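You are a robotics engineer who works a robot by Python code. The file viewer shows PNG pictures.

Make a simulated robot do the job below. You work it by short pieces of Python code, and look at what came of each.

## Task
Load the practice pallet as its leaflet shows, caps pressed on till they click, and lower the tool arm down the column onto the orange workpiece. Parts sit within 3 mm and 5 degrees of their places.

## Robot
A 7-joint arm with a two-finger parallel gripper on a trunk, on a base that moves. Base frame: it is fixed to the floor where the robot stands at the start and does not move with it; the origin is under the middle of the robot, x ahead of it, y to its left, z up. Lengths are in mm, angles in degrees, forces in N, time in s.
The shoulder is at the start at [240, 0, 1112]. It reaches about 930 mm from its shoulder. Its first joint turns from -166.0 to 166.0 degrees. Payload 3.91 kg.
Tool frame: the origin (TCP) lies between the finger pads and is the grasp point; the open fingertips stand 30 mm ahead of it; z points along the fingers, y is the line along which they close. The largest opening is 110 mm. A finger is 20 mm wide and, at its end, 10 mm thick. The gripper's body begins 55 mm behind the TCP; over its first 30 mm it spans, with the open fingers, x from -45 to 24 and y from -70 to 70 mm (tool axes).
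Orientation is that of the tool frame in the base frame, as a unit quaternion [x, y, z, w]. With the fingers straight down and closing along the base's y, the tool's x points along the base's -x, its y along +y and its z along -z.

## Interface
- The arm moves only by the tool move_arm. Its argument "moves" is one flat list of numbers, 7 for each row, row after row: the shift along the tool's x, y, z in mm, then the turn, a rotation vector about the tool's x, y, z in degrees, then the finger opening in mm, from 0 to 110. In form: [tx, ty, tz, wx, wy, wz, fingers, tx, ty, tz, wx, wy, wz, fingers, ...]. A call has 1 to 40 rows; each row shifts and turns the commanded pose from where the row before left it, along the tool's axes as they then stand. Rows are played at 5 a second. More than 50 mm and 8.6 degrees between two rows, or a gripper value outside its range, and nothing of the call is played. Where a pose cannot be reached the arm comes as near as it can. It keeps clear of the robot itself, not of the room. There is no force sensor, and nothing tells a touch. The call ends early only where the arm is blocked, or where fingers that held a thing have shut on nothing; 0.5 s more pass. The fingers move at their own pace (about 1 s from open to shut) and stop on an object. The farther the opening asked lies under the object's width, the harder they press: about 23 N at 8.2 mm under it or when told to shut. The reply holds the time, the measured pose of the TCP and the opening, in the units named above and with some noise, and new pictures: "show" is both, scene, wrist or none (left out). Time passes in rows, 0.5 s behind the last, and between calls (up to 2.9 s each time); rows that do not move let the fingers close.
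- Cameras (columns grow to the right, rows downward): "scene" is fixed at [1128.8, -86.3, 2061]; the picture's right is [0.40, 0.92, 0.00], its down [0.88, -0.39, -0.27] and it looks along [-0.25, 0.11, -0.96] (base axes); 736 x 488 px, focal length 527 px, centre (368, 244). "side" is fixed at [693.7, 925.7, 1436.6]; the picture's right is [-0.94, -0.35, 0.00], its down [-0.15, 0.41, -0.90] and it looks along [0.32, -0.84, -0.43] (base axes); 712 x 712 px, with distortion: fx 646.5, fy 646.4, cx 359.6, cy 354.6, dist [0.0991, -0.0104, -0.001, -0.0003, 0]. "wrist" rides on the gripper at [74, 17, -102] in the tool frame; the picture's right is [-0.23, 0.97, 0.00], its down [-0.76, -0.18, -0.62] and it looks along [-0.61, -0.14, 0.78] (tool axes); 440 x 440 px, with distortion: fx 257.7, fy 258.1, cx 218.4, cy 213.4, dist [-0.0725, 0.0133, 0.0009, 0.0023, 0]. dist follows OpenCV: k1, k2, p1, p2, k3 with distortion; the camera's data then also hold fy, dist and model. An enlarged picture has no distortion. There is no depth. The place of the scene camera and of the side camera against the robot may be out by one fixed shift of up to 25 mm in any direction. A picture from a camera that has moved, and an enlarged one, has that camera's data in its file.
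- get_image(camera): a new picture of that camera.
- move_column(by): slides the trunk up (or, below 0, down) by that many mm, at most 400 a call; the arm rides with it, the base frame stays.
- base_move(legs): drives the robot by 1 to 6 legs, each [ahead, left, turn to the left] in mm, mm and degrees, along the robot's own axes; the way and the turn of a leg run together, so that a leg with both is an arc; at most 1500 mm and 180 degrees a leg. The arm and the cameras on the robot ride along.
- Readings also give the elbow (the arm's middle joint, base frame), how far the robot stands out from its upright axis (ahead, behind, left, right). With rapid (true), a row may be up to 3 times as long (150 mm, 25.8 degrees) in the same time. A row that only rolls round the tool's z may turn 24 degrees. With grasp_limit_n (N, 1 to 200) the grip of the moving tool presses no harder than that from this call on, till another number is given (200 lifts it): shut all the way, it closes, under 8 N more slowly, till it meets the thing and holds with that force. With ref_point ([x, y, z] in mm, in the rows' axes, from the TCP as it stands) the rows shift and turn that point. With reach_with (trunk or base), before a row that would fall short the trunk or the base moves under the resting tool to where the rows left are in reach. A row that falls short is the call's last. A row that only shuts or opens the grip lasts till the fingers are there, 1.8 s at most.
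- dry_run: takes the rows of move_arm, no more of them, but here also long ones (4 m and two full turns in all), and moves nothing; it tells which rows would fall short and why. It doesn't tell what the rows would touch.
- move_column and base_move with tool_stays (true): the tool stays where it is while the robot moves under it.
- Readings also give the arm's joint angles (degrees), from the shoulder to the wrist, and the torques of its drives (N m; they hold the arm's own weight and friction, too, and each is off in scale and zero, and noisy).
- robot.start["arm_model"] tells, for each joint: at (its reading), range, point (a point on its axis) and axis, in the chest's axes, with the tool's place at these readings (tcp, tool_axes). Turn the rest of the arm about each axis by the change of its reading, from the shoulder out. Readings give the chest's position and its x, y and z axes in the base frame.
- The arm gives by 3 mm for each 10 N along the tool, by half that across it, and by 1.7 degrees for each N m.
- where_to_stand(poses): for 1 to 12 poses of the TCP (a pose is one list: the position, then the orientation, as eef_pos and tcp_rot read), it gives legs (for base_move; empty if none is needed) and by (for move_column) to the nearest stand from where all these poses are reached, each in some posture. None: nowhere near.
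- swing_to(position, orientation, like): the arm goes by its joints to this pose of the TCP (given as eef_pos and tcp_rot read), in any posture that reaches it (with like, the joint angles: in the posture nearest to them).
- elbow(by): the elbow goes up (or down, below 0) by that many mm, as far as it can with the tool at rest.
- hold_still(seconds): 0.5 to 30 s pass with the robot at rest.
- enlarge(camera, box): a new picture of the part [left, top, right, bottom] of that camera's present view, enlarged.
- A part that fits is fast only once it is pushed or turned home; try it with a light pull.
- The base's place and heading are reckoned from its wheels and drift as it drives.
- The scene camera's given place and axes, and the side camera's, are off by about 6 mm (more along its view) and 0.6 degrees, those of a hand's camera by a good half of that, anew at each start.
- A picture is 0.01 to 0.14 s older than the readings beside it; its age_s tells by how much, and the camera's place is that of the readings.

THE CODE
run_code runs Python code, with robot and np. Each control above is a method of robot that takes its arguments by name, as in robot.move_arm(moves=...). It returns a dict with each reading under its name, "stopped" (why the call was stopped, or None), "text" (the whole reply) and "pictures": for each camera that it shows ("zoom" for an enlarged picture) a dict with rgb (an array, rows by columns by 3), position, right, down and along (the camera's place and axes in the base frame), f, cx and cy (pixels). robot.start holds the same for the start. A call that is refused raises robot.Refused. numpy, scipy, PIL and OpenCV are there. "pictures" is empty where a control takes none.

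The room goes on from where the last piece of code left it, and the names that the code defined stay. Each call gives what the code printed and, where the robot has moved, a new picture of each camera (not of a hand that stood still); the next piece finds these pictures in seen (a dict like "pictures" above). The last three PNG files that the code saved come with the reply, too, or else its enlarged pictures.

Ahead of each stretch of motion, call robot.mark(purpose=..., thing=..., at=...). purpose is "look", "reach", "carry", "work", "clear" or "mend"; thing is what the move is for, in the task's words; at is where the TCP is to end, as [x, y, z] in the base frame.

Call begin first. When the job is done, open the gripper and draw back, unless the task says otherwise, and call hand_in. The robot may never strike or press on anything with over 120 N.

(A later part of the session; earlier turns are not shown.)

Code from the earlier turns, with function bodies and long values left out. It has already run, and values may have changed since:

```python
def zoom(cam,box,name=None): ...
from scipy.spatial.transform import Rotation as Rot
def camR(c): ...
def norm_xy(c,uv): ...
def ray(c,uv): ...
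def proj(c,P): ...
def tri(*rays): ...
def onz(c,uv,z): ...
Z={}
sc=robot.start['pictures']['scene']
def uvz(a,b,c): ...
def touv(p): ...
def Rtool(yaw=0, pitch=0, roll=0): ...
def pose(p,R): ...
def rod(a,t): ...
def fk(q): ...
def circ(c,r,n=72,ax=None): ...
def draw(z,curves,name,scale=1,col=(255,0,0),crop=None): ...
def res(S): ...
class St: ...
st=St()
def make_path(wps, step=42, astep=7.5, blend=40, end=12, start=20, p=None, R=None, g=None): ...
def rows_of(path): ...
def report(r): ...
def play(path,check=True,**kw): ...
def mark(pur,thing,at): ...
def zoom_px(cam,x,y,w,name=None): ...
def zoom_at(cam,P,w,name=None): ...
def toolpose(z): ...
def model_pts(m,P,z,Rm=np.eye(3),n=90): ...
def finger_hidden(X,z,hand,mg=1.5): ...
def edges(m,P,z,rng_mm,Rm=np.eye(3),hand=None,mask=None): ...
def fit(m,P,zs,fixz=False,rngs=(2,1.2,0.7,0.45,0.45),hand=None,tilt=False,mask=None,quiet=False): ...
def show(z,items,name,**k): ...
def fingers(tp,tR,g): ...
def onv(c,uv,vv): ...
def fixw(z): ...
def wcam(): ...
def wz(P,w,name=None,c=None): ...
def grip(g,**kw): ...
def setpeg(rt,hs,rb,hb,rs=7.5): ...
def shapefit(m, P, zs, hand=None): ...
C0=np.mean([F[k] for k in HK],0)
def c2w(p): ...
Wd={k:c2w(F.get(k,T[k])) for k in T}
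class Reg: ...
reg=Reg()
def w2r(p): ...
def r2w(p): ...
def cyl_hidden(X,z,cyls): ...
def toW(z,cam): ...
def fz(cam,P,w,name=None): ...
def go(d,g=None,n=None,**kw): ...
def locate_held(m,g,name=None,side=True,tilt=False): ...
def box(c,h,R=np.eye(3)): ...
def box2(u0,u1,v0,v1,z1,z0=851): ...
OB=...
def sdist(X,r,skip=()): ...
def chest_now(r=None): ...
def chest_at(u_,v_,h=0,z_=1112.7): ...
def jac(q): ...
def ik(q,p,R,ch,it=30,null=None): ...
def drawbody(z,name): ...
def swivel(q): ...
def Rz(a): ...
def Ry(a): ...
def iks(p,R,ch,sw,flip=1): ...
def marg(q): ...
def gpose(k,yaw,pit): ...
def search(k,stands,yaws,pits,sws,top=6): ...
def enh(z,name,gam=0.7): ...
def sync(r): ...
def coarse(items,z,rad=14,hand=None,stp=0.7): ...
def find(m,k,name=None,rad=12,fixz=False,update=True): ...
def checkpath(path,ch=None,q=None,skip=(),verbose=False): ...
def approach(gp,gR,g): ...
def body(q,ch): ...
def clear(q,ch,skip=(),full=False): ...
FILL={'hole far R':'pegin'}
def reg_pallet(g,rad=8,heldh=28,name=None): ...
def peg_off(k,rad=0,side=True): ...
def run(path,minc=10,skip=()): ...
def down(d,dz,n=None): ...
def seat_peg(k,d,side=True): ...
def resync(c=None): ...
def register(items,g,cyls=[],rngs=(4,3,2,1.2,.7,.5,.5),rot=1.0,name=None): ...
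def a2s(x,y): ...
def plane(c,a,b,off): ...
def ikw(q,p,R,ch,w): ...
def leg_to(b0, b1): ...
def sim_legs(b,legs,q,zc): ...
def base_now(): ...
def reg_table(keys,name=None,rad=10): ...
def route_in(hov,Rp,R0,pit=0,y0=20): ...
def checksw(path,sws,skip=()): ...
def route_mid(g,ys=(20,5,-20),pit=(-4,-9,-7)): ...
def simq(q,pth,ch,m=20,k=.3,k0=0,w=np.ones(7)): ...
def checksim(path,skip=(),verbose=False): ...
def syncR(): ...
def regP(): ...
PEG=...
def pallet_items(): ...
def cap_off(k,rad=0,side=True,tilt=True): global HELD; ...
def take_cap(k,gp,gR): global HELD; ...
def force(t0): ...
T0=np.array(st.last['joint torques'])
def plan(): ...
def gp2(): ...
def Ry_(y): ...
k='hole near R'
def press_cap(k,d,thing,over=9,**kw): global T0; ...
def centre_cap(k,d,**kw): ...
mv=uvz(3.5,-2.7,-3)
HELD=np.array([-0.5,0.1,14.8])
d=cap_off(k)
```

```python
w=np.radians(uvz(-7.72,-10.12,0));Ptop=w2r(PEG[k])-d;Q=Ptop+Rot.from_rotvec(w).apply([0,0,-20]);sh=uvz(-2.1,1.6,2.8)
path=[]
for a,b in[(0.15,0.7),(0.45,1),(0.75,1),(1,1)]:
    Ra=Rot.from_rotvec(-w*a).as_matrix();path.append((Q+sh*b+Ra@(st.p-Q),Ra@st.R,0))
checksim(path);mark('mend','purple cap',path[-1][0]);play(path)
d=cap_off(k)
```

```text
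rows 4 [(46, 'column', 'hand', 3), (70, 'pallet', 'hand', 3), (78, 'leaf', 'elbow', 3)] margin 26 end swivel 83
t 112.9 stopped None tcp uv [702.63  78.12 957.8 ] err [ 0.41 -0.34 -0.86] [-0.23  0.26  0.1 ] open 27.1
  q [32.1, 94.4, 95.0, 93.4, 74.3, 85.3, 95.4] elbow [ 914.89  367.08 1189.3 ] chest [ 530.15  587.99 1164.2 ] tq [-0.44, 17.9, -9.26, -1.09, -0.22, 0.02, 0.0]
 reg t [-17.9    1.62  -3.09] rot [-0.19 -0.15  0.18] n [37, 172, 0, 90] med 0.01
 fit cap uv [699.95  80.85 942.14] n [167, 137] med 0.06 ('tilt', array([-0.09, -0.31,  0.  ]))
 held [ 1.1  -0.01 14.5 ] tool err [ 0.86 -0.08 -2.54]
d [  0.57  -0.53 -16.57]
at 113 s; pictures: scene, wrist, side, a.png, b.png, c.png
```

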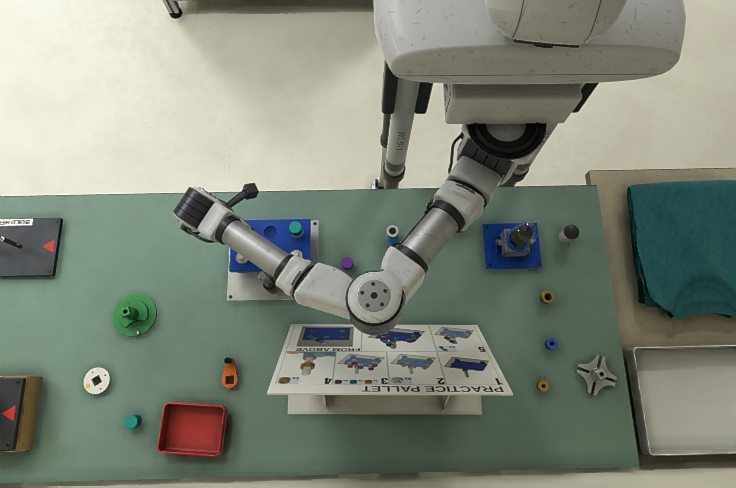

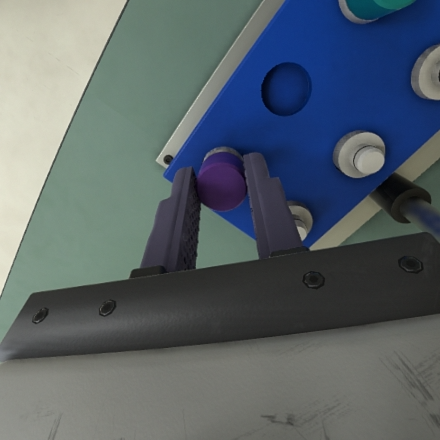

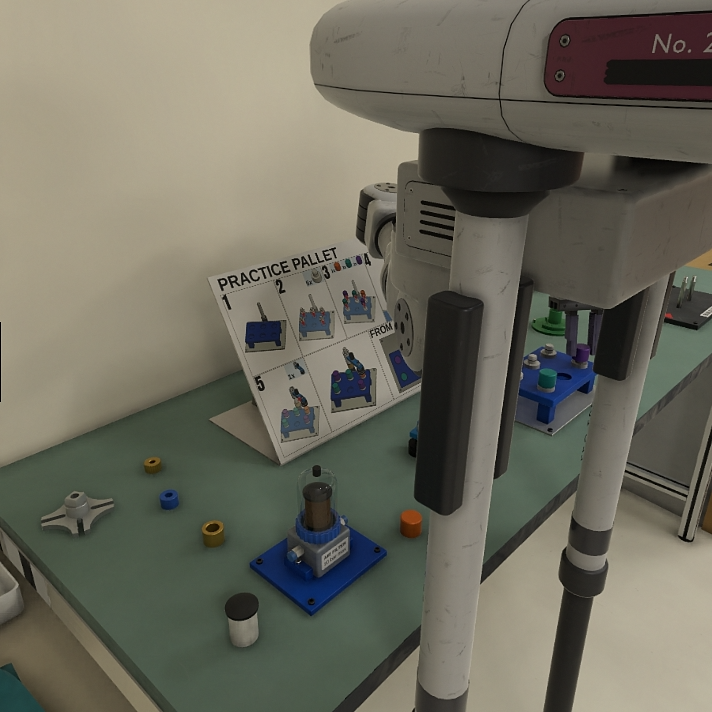

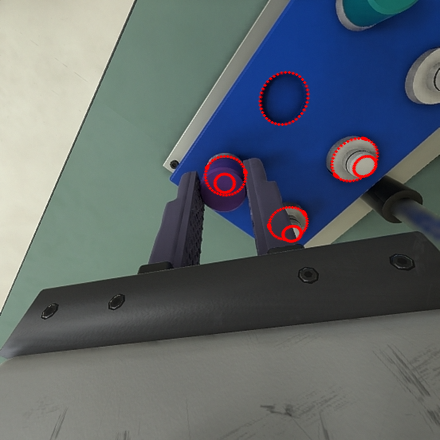

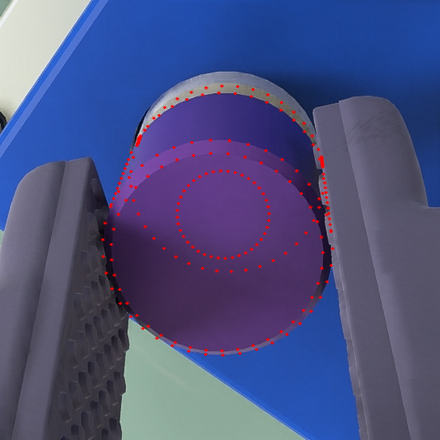

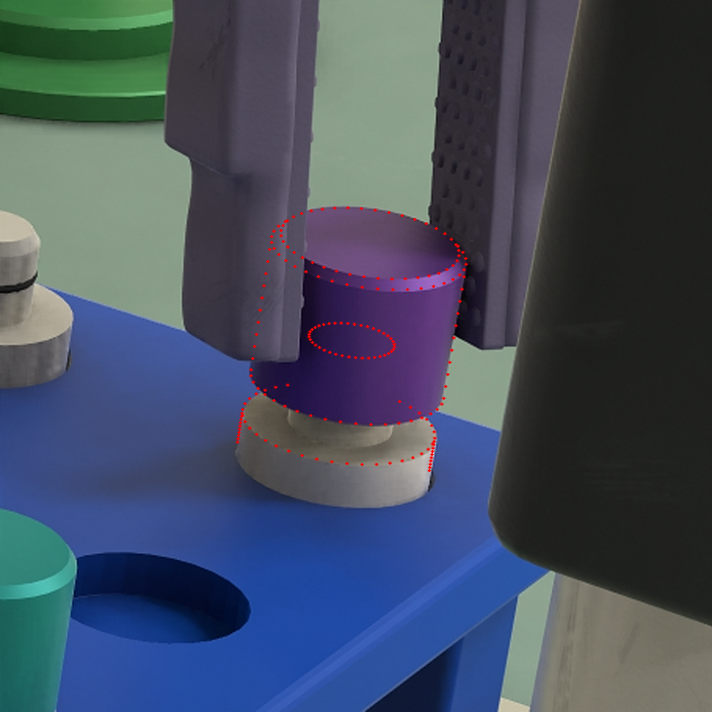

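```python
def press_cap(k,thing,over=9,**kw):
    global T0
    d=cap_off(k,**kw)
    if -d[2]>24 and (np.hypot(*d[:2])>2.0 or -d[2]-24>8):
        down(d,-d[2]-24-3.5);d=cap_off(k,**kw)
    assert np.hypot(*d[:2])<2.6 and -d[2]<33
    T0=np.array(st.last['joint torques'])
    mark('work',thing,st.p+d+[0,0,10])
    dxy=d*[.85,.85,0];a=-d[2]-10;cen=(Wd[k]-PEG[k])*[1,1,0];p=st.p.copy()
    play([(p+dxy+cen*w-[0,0,z_],st.R,0) for z_,w in[(a*.1,0),(a*.35,0),(a*.7,.5),(a,1),(a+over*.4,1),(a+over*.75,1),(a+over,1)]])
    Fv=force(T0);d=cap_off(k,**kw);assert -d[2]<11,'not down'
    go([0,0,over+3.5],n=3);force(T0);d=cap_off(k,**kw);print('cap top from hole',touv(PEG[k]-Wd[k]-d))
    fz('side',w2r(PEG[k])-[0,0,8],45,'c.png');enh(wz(w2r(PEG[k])-[0,0,5],80),'b.png')
    return d
d=press_cap(k,'purple cap')
```

```text
reg t [-17.91   1.62  -3.07] rot [-0.16 -0.15  0.2 ] n [37, 172, 0, 90] med 0.01
 fit cap uv [699.95  80.85 942.15] n [168, 137] med 0.06 ('tilt', array([-0.07, -0.3 ,  0.  ]))
 held [ 1.1  -0.01 14.49] tool err [0. 0. 0.]
d [  0.59  -0.55 -16.58]
t 114.5 stopped None tcp uv [703.18  76.29 950.7 ] err [ 0.14 -1.33 10.16] [-0.33  0.39  0.12] open 27.2
  q [32.2, 93.8, 95.5, 92.9, 74.9, 84.7, 95.8] elbow [ 911.17  361.95 1188.6 ] chest [ 528.17  588.57 1163.4 ] tq [1.33, 11.65, -2.98, -1.25, 0.57, -0.56, 0.04]
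  force by the hand (u,v,z) [ -2.34  -3.7  -18.85]
 reg t [-18.38   1.28  -3.11] rot [-0.18 -0.19  0.13] n [36, 172, 0, 90] med 0.01
 fit cap uv [700.06  79.12 935.26] n [168, 124] med 0.06 ('tilt', array([-0.18, -0.02,  0.  ]))
 held [ 1.07 -0.02 14.5 ] tool err [ 0.14 -0.91  8.71]
d [-0.08  0.89 -9.73]
t 115.6 stopped None tcp uv [701.63  76.62 954.8 ] err [-1.55 -0.09 -6.95] [0.   0.22 0.18] open 27.1
  q [32.5, 94.1, 95.3, 92.8, 74.5, 85.3, 95.6] elbow [ 913.21  362.26 1187.4 ] chest [ 529.65  587.89 1164.8 ] tq [0.84, 18.66, -10.33, -1.31, -0.27, -0.58, 0.05]
  force by the hand (u,v,z) [-1.66 -2.55  1.4 ]
 reg t [-18.43   1.8   -2.92] rot [-0.18 -0.18  0.19] n [46, 169, 6, 90] med 0.01
 fit cap uv [699.42  79.03 939.07] n [168, 116] med 0.06 ('tilt', array([0.12, 0.  , 0.  ]))
 held [ 1.06 -0.03 14.26] tool err [-0.69 -0.13 -8.94]
d [  0.57   1.47 -13.34]
cap top from hole [-0.02 -1.18 34.37]
at 116 s; pictures: scene, wrist, side, a.png, c.png, b.png
```

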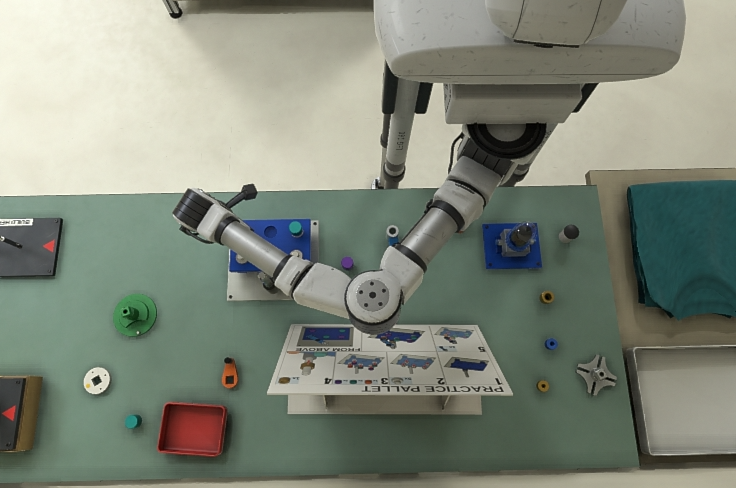

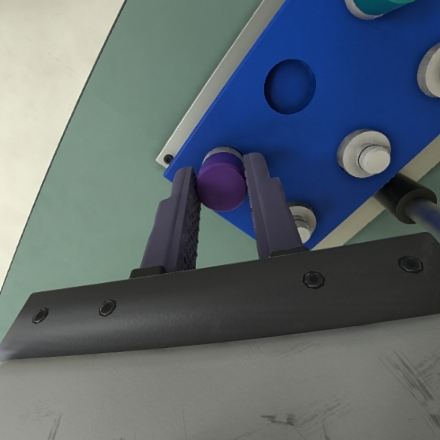

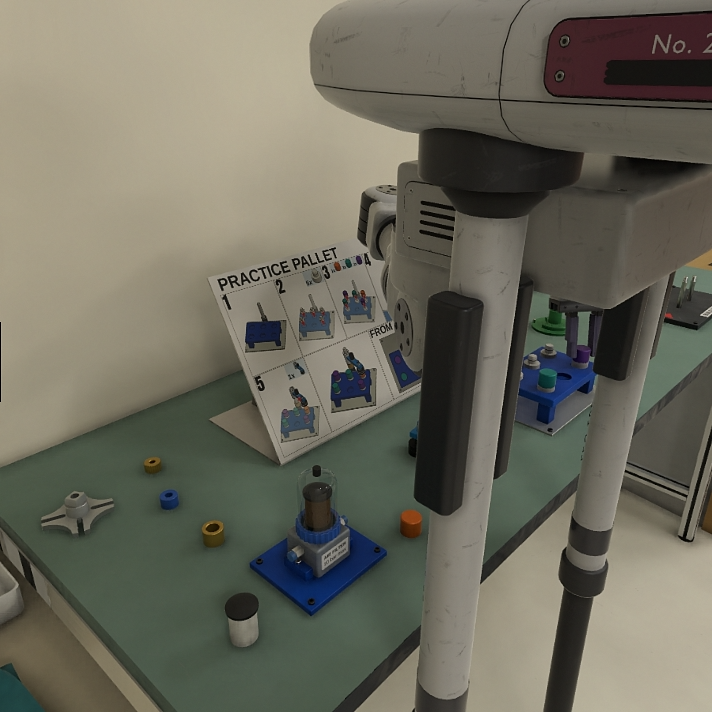

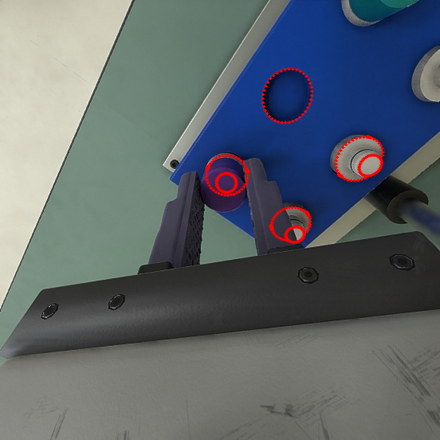

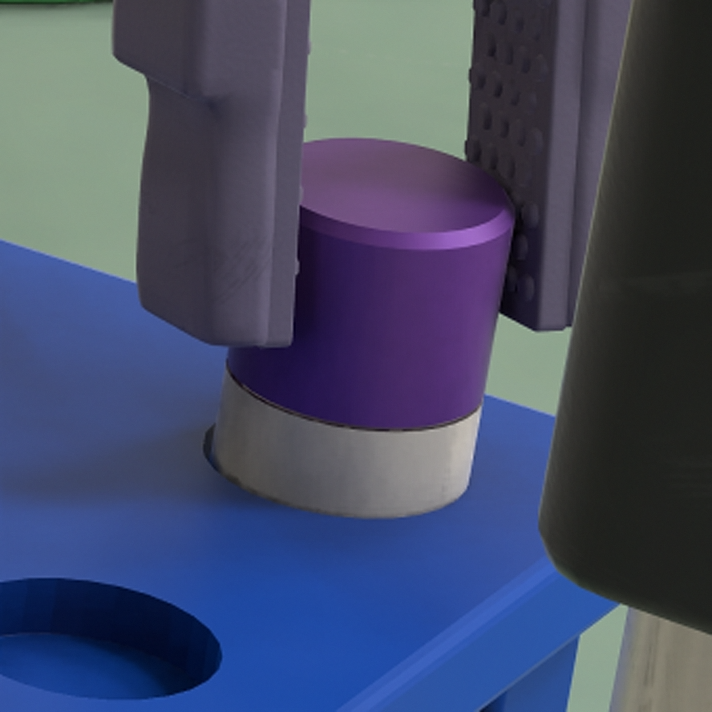

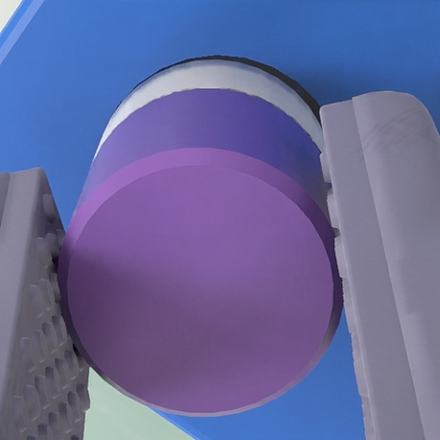

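```python
def set_back(k,d):
    e=Wd[k]-PEG[k]+d;go([e[0]*.7,e[1]*.7,e[2]+31-0.1]);force(T0);FILL[k]='cap'
set_back(k,d);regP()
for S3 in [(430,200,0,1164),(440,220,0,1164)]:
    ch=chest_at(*S3);print(S3)
    for nm,y,pt in[('teal2 top',-20,15),('teal2 top',-20,18),('brass top',55,0),('orange top',30,0),('purple1 top',0,0),('knob top',0,0)]:
        q=iks(*gpose(nm,y,pt),ch,80);print(' ',nm,y,pt,None if q is None else (q.round(),round(marg(q)),clear(q,ch,skip=('toolarm',))))
    for kk,y,pt in[('hole far L',0,0),('hole far R',0,0),('hole far M',0,16),('hole far M',40,16),('hole far M',55,16),('hole far M',70,16),('hole far M',-60,16)]:
        R=Rtool(y,pt);q=iks(w2r(PEG[kk])+[0,0,-1]-24*R[:,2],R,ch,80);print(' ',kk,y,pt,None if q is None else (q.round(),round(marg(q)),clear(q,ch)))
```

```text
t 116.1 stopped None tcp uv [701.73  76.66 952.2 ] err [-0.78 -0.75  2.86] [-0.32  0.39  0.21] open 27.1
  q [32.1, 94.0, 95.3, 93.3, 74.8, 84.8, 95.5] elbow [ 914.19  364.08 1186.8 ] chest [ 529.63  587.66 1164.9 ] tq [-0.21, 17.22, -9.0, -0.63, -0.16, -0.03, 0.04]
  force by the hand (u,v,z) [-0.71  0.37 -1.11]
(430, 200, 0, 1164)
  teal2 top -20 15 (array([ 10.,  87., 102.,  36.,  89.,  67., 152.]), 20, (24, 'tray', 'finger'))
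  teal2 top -20 18 (array([  7.,  87., 102.,  43.,  93.,  64., 148.]), 24, (23, 'tray', 'finger'))
  brass top 55 0 (array([-70.,  87., 101.,  34.,  82.,  81., 161.]), 11, (0, 'filter', 'hand'))
  orange top 30 0 (array([-112.,   93.,  103.,  113.,   92.,   77.,  149.]), 23, (13, 'filterb', 'finger'))
  purple1 top 0 0 (array([-83.,  94., 105., 131.,  97.,  76., 131.]), 16, (11, 'pallet', 'hand'))
  knob top 0 0 (array([-98.,  97.,  99., 127.,  90.,  79., 152.]), 20, (129, 'pallet', 'hand'))
  hole far L 0 0 (array([-68.,  99.,  95., 137.,  88.,  80., 111.]), 10, (29, 'column', 'hand'))
  hole far R 0 0 (array([-46.,  99.,  95., 133.,  87.,  80.,  93.]), 14, (28, 'column', 'hand'))
  hole far M 0 16 (array([-60.,  98.,  97., 147., 107.,  79.,  90.]), 0, (32, 'column', 'finger'))
  hole far M 40 16 (array([-51.,  98.,  97., 142., 102.,  90.,  48.]), 5, (24, 'column', 'finger'))
  hole far M 55 16 (array([-48.,  98.,  97., 140.,  99.,  93.,  33.]), 7, (18, 'column', 'finger'))
  hole far M 70 16 (array([-47.,  98.,  97., 137.,  95.,  95.,  20.]), 10, (13, 'column', 'finger'))
  hole far M -60 16 (array([-69.,  98.,  97., 142.,  94.,  64., 166.]), 5, (15, 'column', 'finger'))
(440, 220, 0, 1164)
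  teal2 top -20 15 (array([ 12.,  87., 101.,  35.,  90.,  67., 151.]), 21, (24, 'tray', 'finger'))
  teal2 top -20 18 (array([  9.,  87., 102.,  43.,  93.,  65., 146.]), 26, (23, 'tray', 'finger'))
  brass top 55 0 (array([-76.,  88., 102.,  48.,  83.,  80., 154.]), 18, (0, 'filter', 'hand'))
  orange top 30 0 (array([-114.,   93.,  103.,  117.,   93.,   76.,  147.]), 25, (13, 'filterb', 'finger'))
  purple1 top 0 0 (array([-81.,  94., 105., 134.,  98.,  76., 127.]), 13, (11, 'pallet', 'hand'))
  knob top 0 0 (array([-98.,  97.,  99., 130.,  90.,  79., 148.]), 17, (129, 'pallet', 'hand'))
  hole far L 0 0 (array([-65.,  99.,  95., 139.,  88.,  80., 107.]), 8, (29, 'column', 'hand'))
  hole far R 0 0 (array([-42.,  99.,  95., 133.,  87.,  80.,  90.]), 14, (28, 'column', 'hand'))
  hole far M 0 16 None
  hole far M 40 16 (array([-47.,  98.,  97., 143., 101.,  91.,  43.]), 4, (24, 'column', 'finger'))
  hole far M 55 16 (array([-44.,  98.,  97., 140.,  98.,  93.,  29.]), 7, (18, 'column', 'finger'))
  hole far M 70 16 (array([-43.,  98.,  97., 137.,  94.,  95.,  16.]), 10, (13, 'column', 'finger'))
  hole far M -60 16 (array([-66.,  98.,  97., 144.,  96.,  64., 161.]), 3, (15, 'column', 'finger'))
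at 116 s; pictures: scene, wrist, side
```

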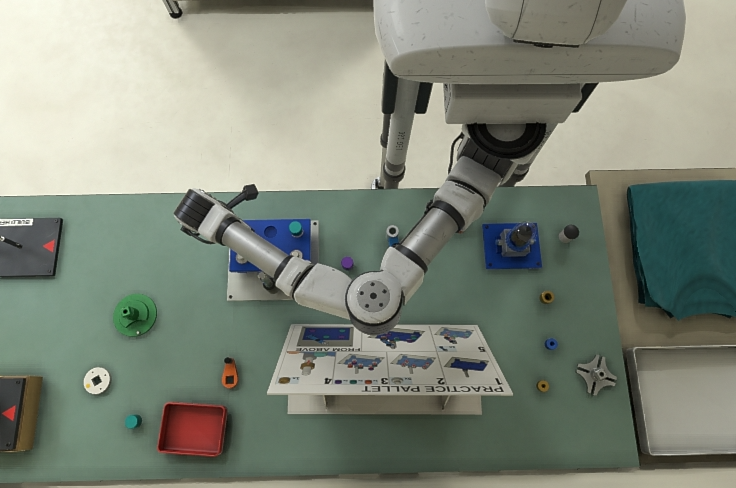

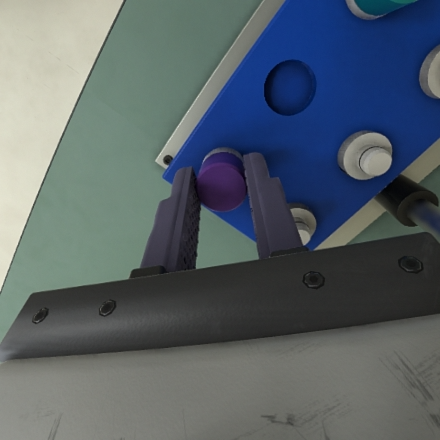

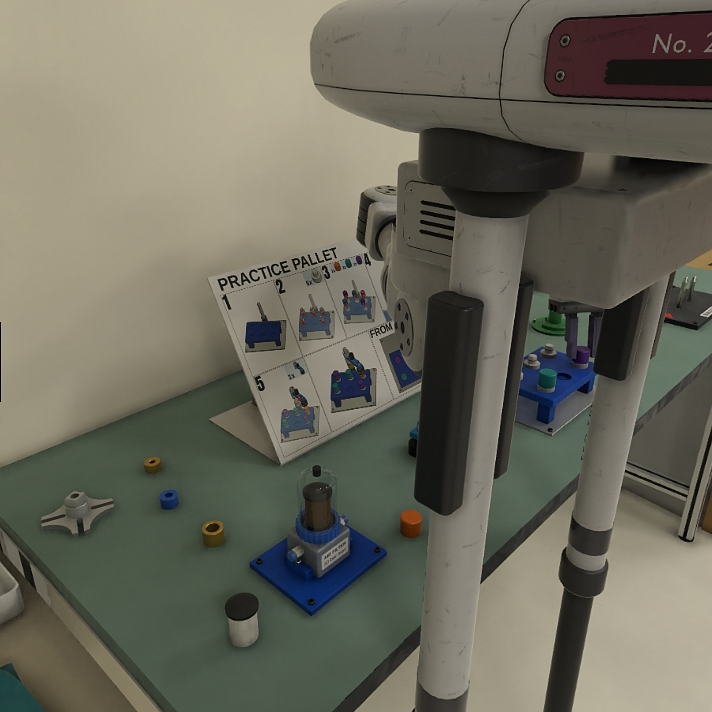

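```python
OB['build']=box2(650,830,-620,-350,960)
mark('clear','purple cap',st.p+[0,0,70]);grip(44);syncR()
path=make_path([(st.p+[0,0,40],st.R,44),(st.p+uvz(5,-5,75),Rtool(-40,-3),44)],end=20);checksim(path);run(path)
chS=chest_at(432,205,20);bc=chS[0]-chS[1]@[140,0,0]
b0=base_now();L=leg_to(b0,[bc[0],bc[1],-2.6]);sim_legs(b0,[L],st.last['joint angles'],1164)
# the front legs' way, as distance to the table edge
b=np.array(b0);m=999
for i in range(40):
    b[:2]+=(Rz(b[2]+L[2]/80)@[L[0]/40,L[1]/40,0])[:2];b[2]+=L[2]/40
    m=min([m]+[577-30-touv(np.r_[b[:2],0]+Rz(b[2])@[115,s*165,0])[0] for s in(1,-1)])
print('leg margin',m);assert m>30
mark('reach','teal cap',gpose('teal2 top',-20,16)[0])
r=robot.base_move(legs=[L]);st.R=Rz(L[2])@st.R;sync(r)
```

```text
t 116.9 stopped None tcp uv [701.15  76.74 952.2 ] err [-1.36 -0.66  2.86] [-0.32  0.39  0.21] open 44.1
  q [32.2, 94.0, 95.3, 93.3, 74.8, 84.8, 95.4] elbow [ 916.42  363.92 1185.  ] chest [ 529.6   587.75 1164.9 ] tq [0.0, 17.84, -9.0, -1.41, -0.25, 0.02, 0.07]
rows 4 [(48, 'column', 'hand', 0), (77, 'pallet', 'hand', 0), (79, 'leaf', 'elbow', 0)] margin 22 end swivel 80
t 118.2 stopped None tcp uv [ 706.81   71.73 1025.9 ] err [-0.08  0.16 -0.02] [-0.09 -0.15  0.18] open 44.1
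  q [31.8, 102.0, 91.0, 96.2, 75.3, 87.9, 92.1] elbow [ 908.43  370.89 1238.7 ] chest [ 529.65  587.89 1164.9 ] tq [0.2, 16.36, -8.99, -1.87, -0.18, 0.1, 0.03]
  swivel 80.35890868225322
  leg [-261.5 -429.7   20.3] -> [206.47 122.91   0.  ] -2.5999999999999885 (69, 'build', 'finger', 39)
leg margin 48.29771869230336
t 121.9 stopped None tcp uv [ 681.41 -248.74 1025.2 ] err [ 0.02 -1.16  0.49] [ 0.04 -0.04  0.01] open 44.1
  q [31.8, 101.9, 91.0, 96.1, 75.3, 87.9, 92.2] elbow [ 775.3   101.32 1237.8 ] chest [ 343.06  181.58 1164.6 ] tq [-0.62, 16.9, -9.17, -2.13, -0.05, 0.01, -0.02]
  base [210.14 136.87   0.  ] -3.3 [594.0, 340.0, 340.0, 577.0] swivel 80.44073429101958
at 122 s; pictures: scene, wrist, side
```

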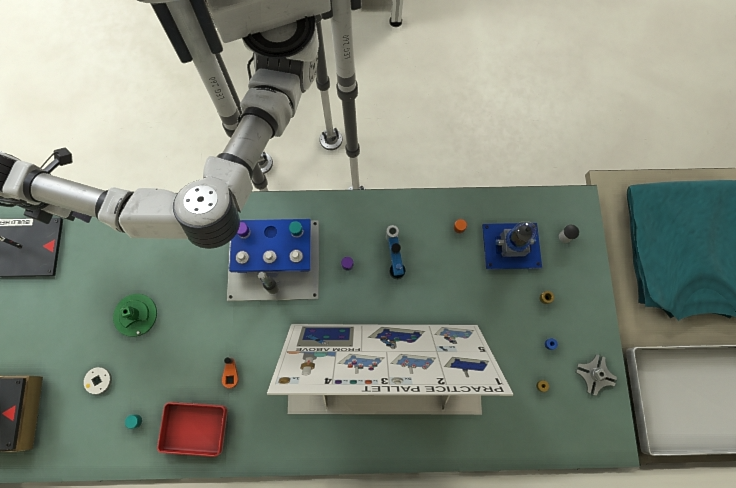

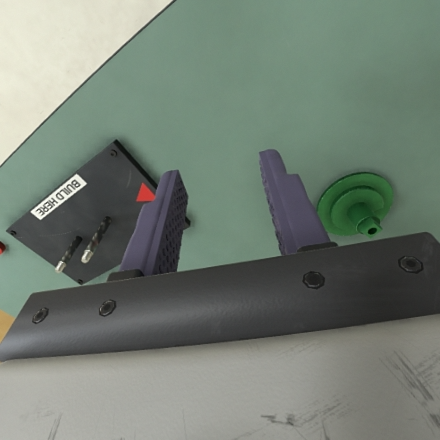

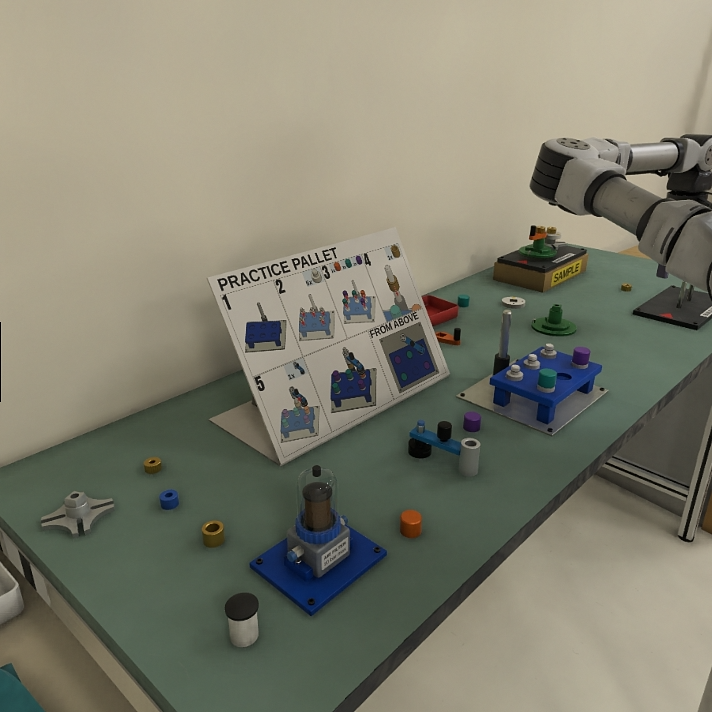

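```python
gw=c2w(tri(ray(sc,(126,312)),ray(Z['s1'],(449,66)))[0]);c=wcam();G=w2r(gw);print(touv(G),touv(onz(c,(372,231),G[2])-G))
gp,gR=gpose('teal2 top',-20,16)
path=make_path([(gp-gR[:,2]*105+uvz(-15,0,0),gR,46,60),(gp-gR[:,2]*40,gR,46)])
assert checksim(path)>15
run(path)
P=find('cap','teal2 top','a.png',rad=14);resync()
gp,gR=gpose('teal2 top',-20,16);print(st.R.T@(gp-st.p),touv(reg.t));checksim([(gp,gR,40)])
```

```text
[ 876.65 -170.44  902.96] [-2.5   4.59  0.  ]
rows 14 [(25, 'tray', 'finger', 13), (43, 'green', 'finger', 6), (75, 'build', 'finger', 0)] margin 22 end swivel 82
t 125.2 stopped None tcp uv [1089.42 -139.12  926.4 ] err [-1.05  1.77  2.74] [ 0.07 -0.16 -0.04] open 47.1
  q [24.6, 90.2, 99.0, 47.8, 93.0, 70.2, 145.0] elbow [ 792.47  145.95 1161.8 ] chest [ 342.17  181.64 1163.9 ] tq [-0.47, 23.86, -6.47, -1.1, 0.31, -0.32, -0.05]
  swivel 81.68018548157883
 fit cap uv [1102.09 -146.36  873.12] n [238] med 0.05 
 moved [-4.96  0.57 -0.02] in tool [ 0.4  -2.01 54.15] tool err [-1.5   1.28  1.6 ]
[ 3.34 -1.85 40.73] [-23.46   1.37  -2.22]
rows 1 [(24, 'tray', 'finger', 0), (80, 'column', 'elbow', 0), (81, 'table', 'hand', 0)] margin 24 end swivel 82
at 125 s; pictures: scene, wrist, side, a.png
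```

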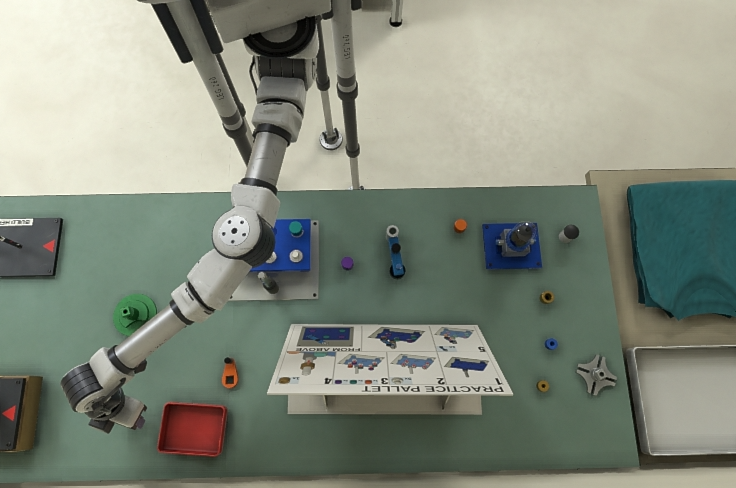

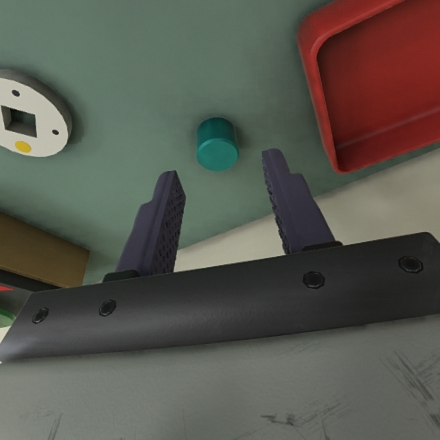

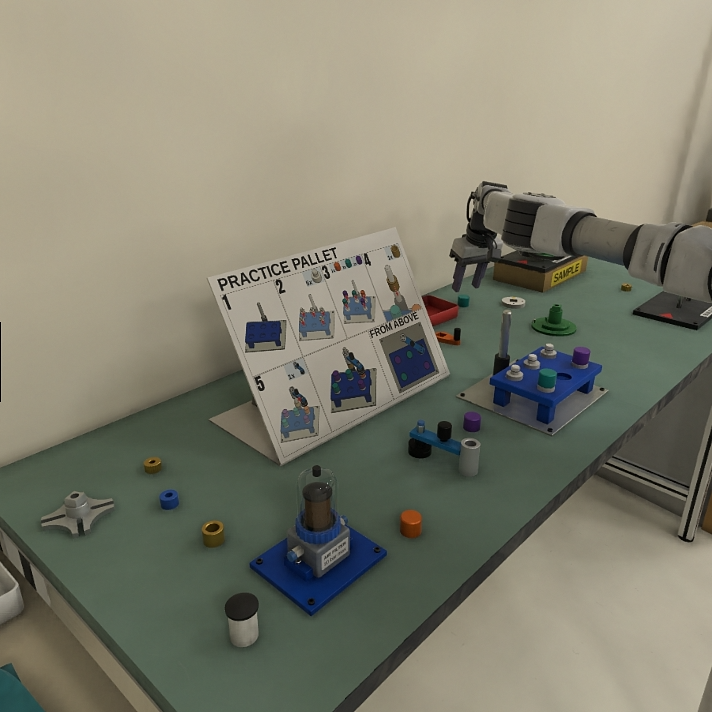

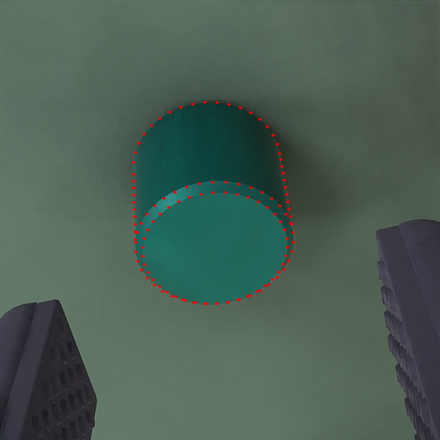

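```python
take_cap('teal2 top',gp,gR)
reg.t=uvz(-22,3,-2.2)
k='hole far M';Rp=Rz(68)@st.R;hov=w2r(PEG[k])+[0,0,24+10]-Rp@HELD
path=make_path([(st.p+uvz(-22,5,95),st.R,0,55),(uvz(830,20,1020),Rz(55)@st.R,0,80),(hov+uvz(-6,-8,45),Rp,0,35),(hov,Rp,0)])
assert checksim(path)>=14
mark('carry','teal cap',hov-[0,0,22]);run(path)
d=cap_off(k,9)
```

```text
t 126.4 stopped None tcp uv [1096.1  -141.65  885.2 ] err [0.23 2.45 0.01] [ 0.07 -0.16 -0.04] open 43.2
  q [27.7, 86.5, 99.8, 41.3, 93.6, 67.2, 147.8] elbow [ 784.88  126.44 1138.3 ] chest [ 342.26  181.68 1163.9 ] tq [0.2, 23.45, -5.93, -1.06, 0.24, -0.36, -0.01]
t 127.4 stopped None tcp uv [1096.41 -142.39  884.9 ] err [ 0.54  1.71 -0.29] [ 0.07 -0.16 -0.04] open 26.8
  q [27.9, 86.5, 99.7, 40.8, 93.6, 67.2, 148.1] elbow [ 785.76  124.85 1137.8 ] chest [ 342.17  181.64 1163.9 ] tq [0.31, 23.99, -5.83, -0.93, 0.31, -0.26, -0.05]
 fit cap uv [1104.19 -144.27  873.81] n [146] med 0.05 
 held [-2.79  0.2  12.41] tool err [ 2.5   1.7  -0.23]
rows 17 [(20, 'column', 'finger', 16), (25, 'tray', 'finger', 0), (80, 'pallet', 'hand', 16)] margin 5 end swivel 74
t 131.3 stopped None tcp uv [749.62 133.86 972.8 ] err [-2.34 -3.9   1.1 ] [0.08 0.08 0.03] open 26.8
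  q [-27.6, 105.1, 94.2, 142.0, 93.5, 88.5, 36.7] elbow [ 703.22  442.31 1255.9 ] chest [ 342.17  181.64 1164.3 ] tq [0.27, 12.11, -6.88, -1.16, 0.22, 0.2, -0.01]
  swivel 74.37331631809545
 coarse [5.6 3.2 0. ]
 reg t [-16.86   5.94  -0.85] rot [-0.02 -0.91 -0.4 ] n [174, 66, 41, 93, 90, 222] med 0.03
 fit cap uv [753.74 139.31 962.42] n [148, 97] med 0.08 ('tilt', array([-0.18, -0.56,  0.  ]))
 held [-2.49  0.27 12.01] tool err [-1.81 -2.91  1.57]
d [  7.     5.66 -34.09]
at 131 s; pictures: scene, wrist, side, a.png, b.png, c.png
```

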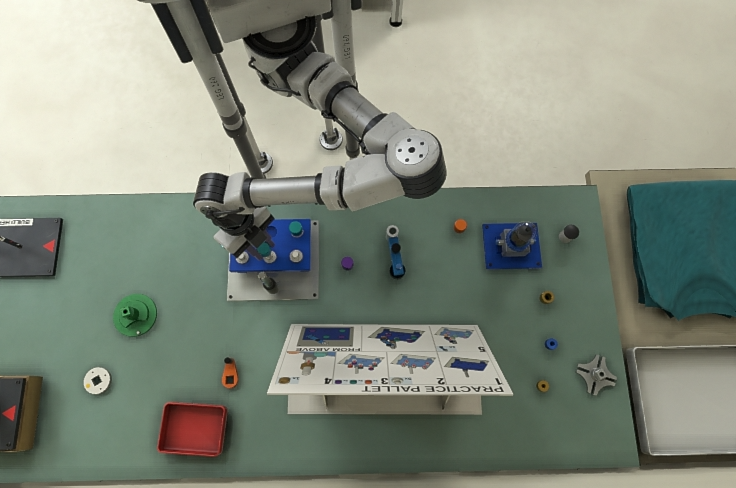

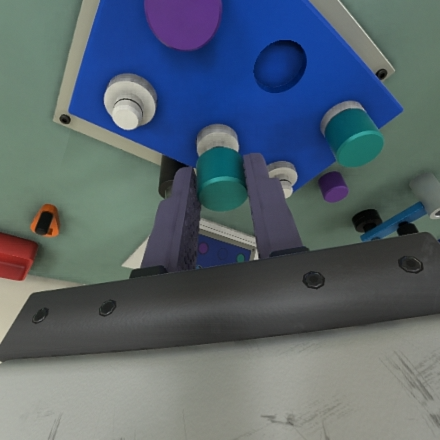

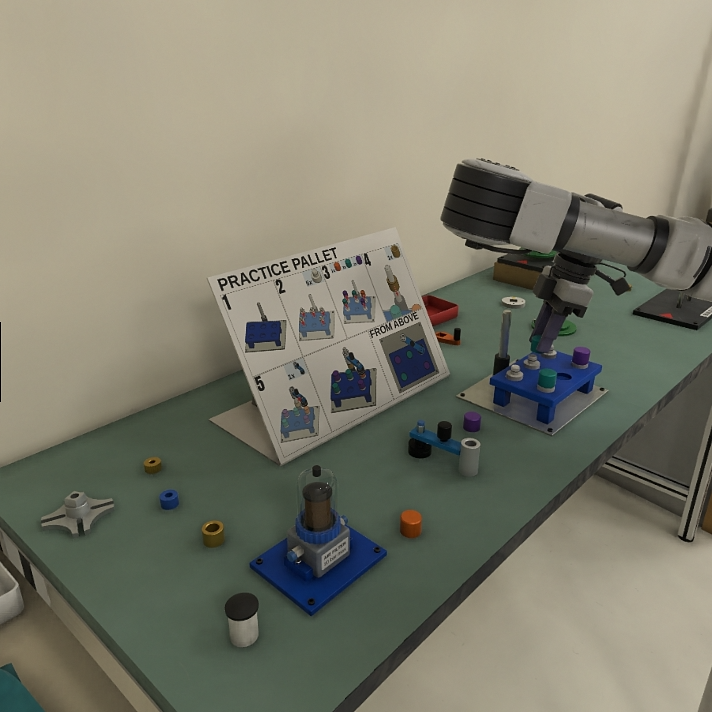

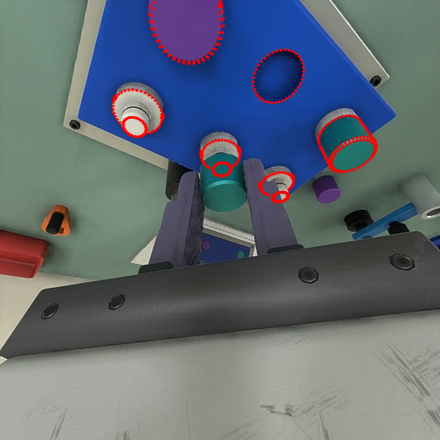

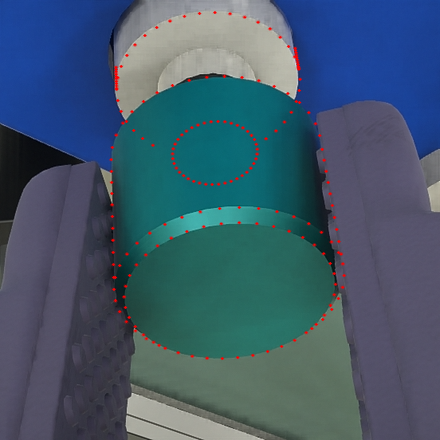

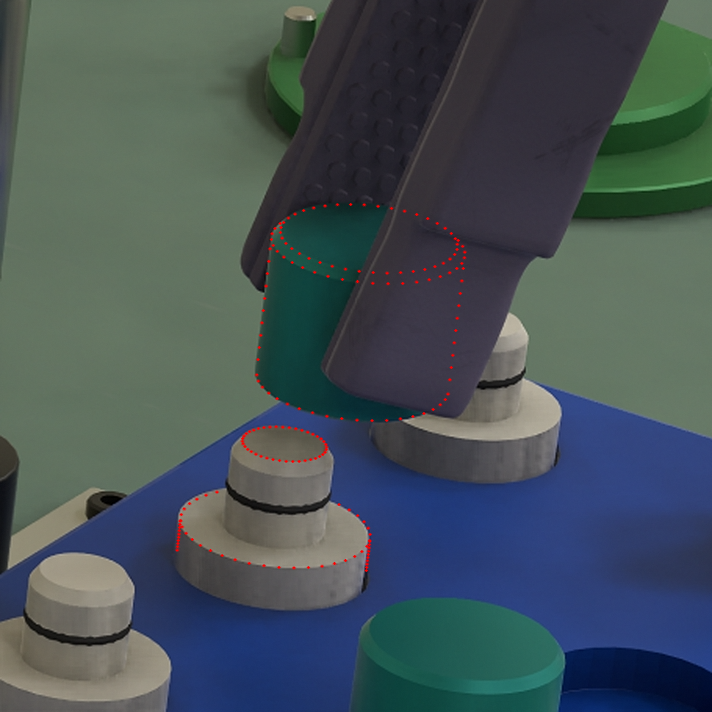

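```python
def survey(keys,cams=('scene','side')):
    for kk in keys:
        m=FILL[kk];o=np.array([0,0,10. if m=='cap' else 0]);P0=w2r(Wd[kk]+[0,0,21]+o)
        zs=[fz(cm,P0-[0,0,8],50) for cm in cams]
        PEG[kk]=r2w(fit(m,P0,zs,rngs=(1.2,.8,.6,.5),fixz=len(cams)==1,quiet=True))-o;print(kk,m,touv(PEG[kk]+o-Wd[kk]))
survey(['hole near L']);survey(['hole near R'],('side',))
d=press_cap(k,'teal cap')
```

```text
hole near L cap [-0.1  -0.11 31.06]
hole near R cap [-0.61 -0.23 31.01]
 reg t [-16.85   5.9   -1.12] rot [-0.24 -0.13 -0.37] n [167, 65, 41, 102, 90, 223] med 0.02
 fit cap uv [754.28 139.68 961.9 ] n [144, 96] med 0.05 ('tilt', array([-0.13, -0.21,  0.  ]))
 held [-2.95  0.12 12.68] tool err [0. 0. 0.]
d [  6.77   5.35 -34.25]
t 132.1 stopped None tcp uv [757.66 140.56 965.9 ] err [ 0.74  0.35 -0.61] [0.08 0.08 0.03] open 26.8
  q [-28.7, 104.7, 95.6, 141.3, 95.0, 87.7, 38.4] elbow [ 698.36  449.82 1253.6 ] chest [ 342.21  181.55 1164.3 ] tq [0.42, 11.72, -6.87, -1.23, 0.32, 0.21, -0.03]
 reg t [-18.13   6.69  -2.18] rot [-0.22 -0.32 -0.42] n [173, 76, 62, 90, 222] med 0.02
 fit cap uv [760.43 147.44 954.33] n [146, 90] med 0.05 ('tilt', array([-0.06, -0.17,  0.  ]))
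 held [-2.87  0.14 12.52] tool err [-0.5   2.48 -0.94]
d [ -0.75  -1.66 -27.65]
t 133.8 stopped None tcp uv [756.6  139.47 945.8 ] err [ 1.02 -1.01  6.88] [ 0.28 -0.19  0.02] open 27.3
  q [-26.7, 103.3, 99.7, 141.0, 98.9, 87.0, 36.4] elbow [ 708.87  444.88 1242.5 ] chest [ 341.19  182.43 1165.4 ] tq [0.8, 8.51, -3.28, -0.45, -0.33, -1.08, 0.08]
  force by the hand (u,v,z) [ -0.75  -1.8  -14.72]
 reg t [-16.69   6.39  -2.52] rot [-0.19 -0.28 -0.47] n [170, 0, 56, 90, 216] med 0.02
 fit cap uv [761.71 142.62 934.22] n [62, 47] med 0.08 ('tilt', array([-2.96, -3.76,  0.  ]))
 held [-2.63 -1.01 10.89] tool err [ 1.64 -1.37  5.  ]
d [-0.56  2.82 -7.9 ]
t 134.6 stopped None tcp uv [755.56 138.6  950.4 ] err [-1.68 -0.51 -6.02] [-0.01  0.02  0.02] open 26.7
  q [-27.3, 103.8, 98.4, 141.2, 97.4, 87.0, 36.9] elbow [ 706.51  442.49 1243.9 ] chest [ 343.19  182.07 1164.3 ] tq [0.22, 12.33, -6.99, -0.54, 0.15, 0.24, 0.05]
  force by the hand (u,v,z) [-1.77  0.97  2.67]
 reg t [-18.48   5.09  -2.16] rot [-0.26 -0.15 -0.48] n [170, 1, 51, 96, 90, 217] med 0.02
 fit cap uv [759.16 143.18 941.77] n [141, 76] med 0.10 ('tilt', array([-0.18,  0.42,  0.  ]))
 held [-4.26  0.12 10.04] tool err [-2.56 -1.13 -6.17]
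d [  0.24   0.99 -15.15]
cap top from hole [-0.05 -0.19 36.33]
at 135 s; pictures: scene, wrist, side, a.png, c.png, b.png
```

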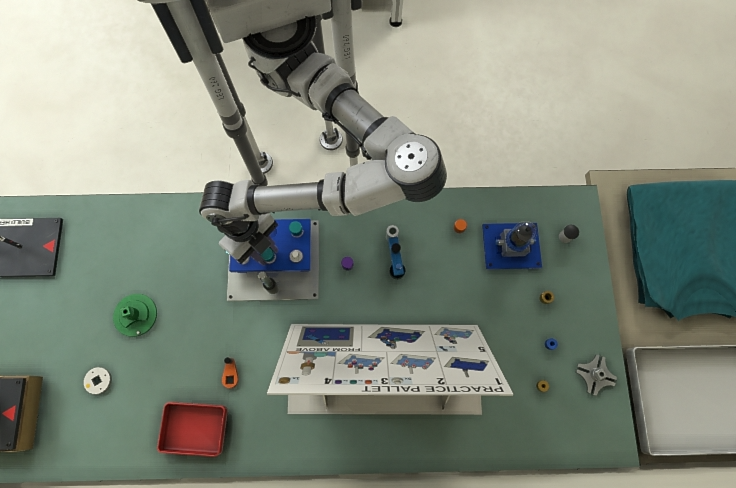

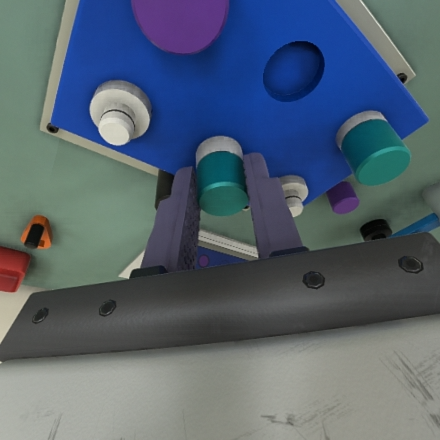

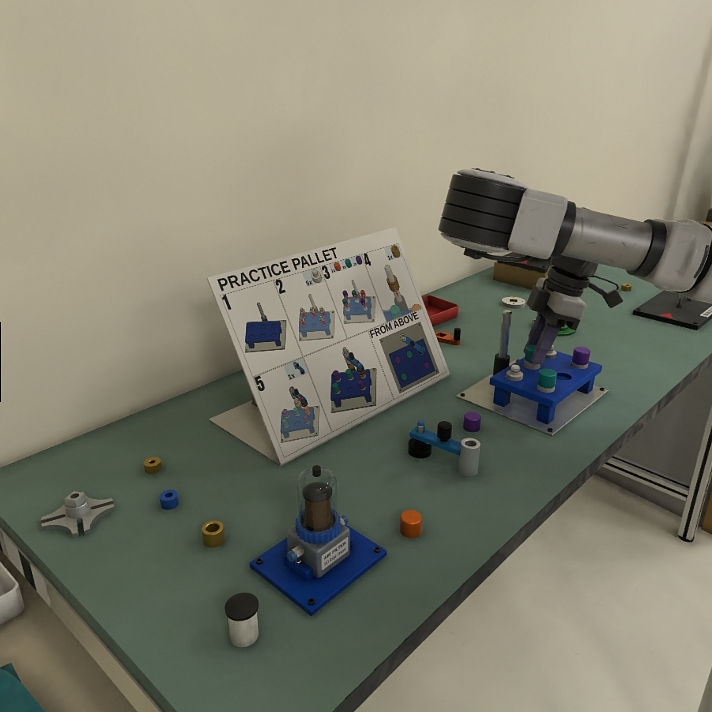

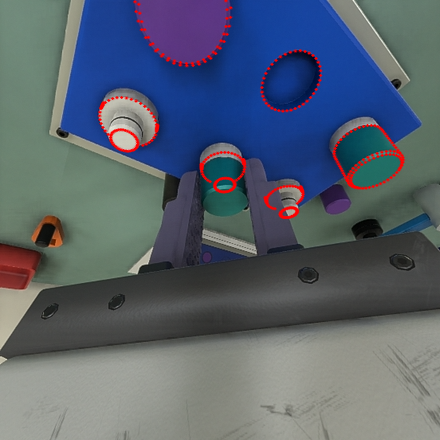

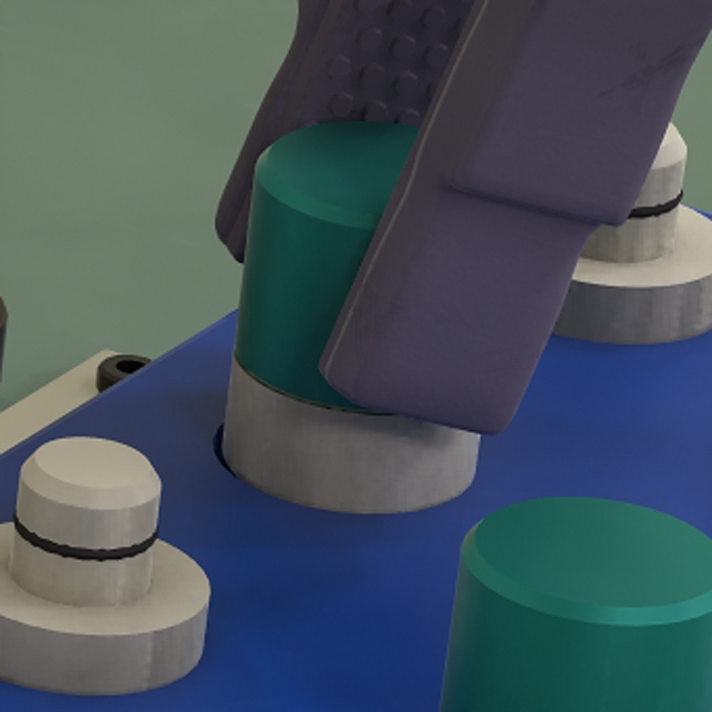

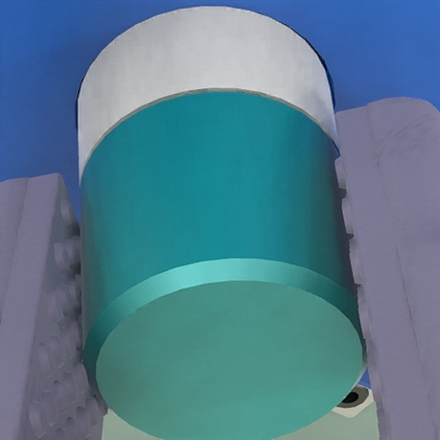

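```python
set_back(k,d)
def reg3(): reg.R=Rot.from_rotvec(uvz(-.2,-.15,-.45),degrees=True).as_matrix();reg.t=uvz(-17.6,6,-2.1)
reg3();gp,gR=gpose('purple1 top',35,0);gp=gp+[0,0,2]
def plan(): return make_path([(st.p+uvz(-4,-2,58),st.R,46,30),(gp+uvz(0,-10,115),gR,46,45),(gp+[0,0,35],gR,46)])
assert checksim(plan())>=12
mark('clear','teal cap',st.p+[0,0,58]);grip(44);syncR()
mark('reach','purple cap',gp);run(plan())
P=find('cap','purple1 top','a.png',rad=6);resync()
gp,gR=gpose('purple1 top',35,0);gp=gp+[0,0,2];print(st.R.T@(gp-st.p));checksim([(gp,gR,40)])
survey(['hole far M','hole near R','hole far R'],('scene',));fz('scene',w2r(C0),120,'b.png');
```

```text
t 135.3 stopped None tcp uv [756.39 138.41 945.8 ] err [1.69 0.29 0.98] [-0.1  -0.05  0.  ] open 26.7
  q [-27.0, 103.4, 99.3, 141.2, 98.4, 86.7, 36.6] elbow [ 704.45  441.96 1242.2 ] chest [ 343.28  182.1  1164.4 ] tq [-0.23, 12.51, -7.19, -1.39, 0.26, 0.23, -0.03]
  force by the hand (u,v,z) [0.12 1.37 2.26]
rows 10 [(21, 'column', 'finger', 2), (42, 'pallet', 'hand', 9), (52, 'toolarm', 'finger', 9)] margin 5 end swivel 84
t 135.8 stopped None tcp uv [756.56 138.26 945.8 ] err [1.86 0.14 0.98] [ 0.03 -0.09  0.23] open 43.9
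  q [-27.0, 103.4, 99.3, 141.1, 98.3, 86.7, 36.4] elbow [ 706.71  445.39 1240.1 ] chest [ 343.15  182.16 1164.4 ] tq [-0.68, 12.56, -6.18, -0.45, 0.25, 0.18, 0.02]
t 138.3 stopped None tcp uv [769.37 314.63 924.1 ] err [ 1.12 -1.58  0.83] [-0.16  0.05 -0.11] open 43.9
  q [-64.5, 92.9, 97.5, 133.8, 93.0, 82.4, 94.9] elbow [ 511.85  565.85 1174.2 ] chest [ 343.28  182.1  1164.  ] tq [0.27, 13.32, -7.91, 0.3, 0.06, 0.07, -0.06]
  swivel 84.36628023859731
 fit cap uv [768.21 316.53 872.63] n [225] med 0.05 
 moved [-0.05  0.33 -0.64] in tool [-0.75  0.38 50.46] tool err [-0.35 -0.28 -0.18]
[-0.6   0.33 35.46]
rows 1 [(11, 'pallet', 'hand', 0), (32, 'toolarm', 'hand', 0), (94, 'column', 'hand', 0)] margin 14 end swivel 84
hole far M cap [-0.25 -0.38 31.  ]
hole near R cap [-0.64 -0.09 31.  ]
hole far R pegin [ 0.35 -0.09 21.  ]
at 138 s; pictures: scene, wrist, side, a.png, b.png
```

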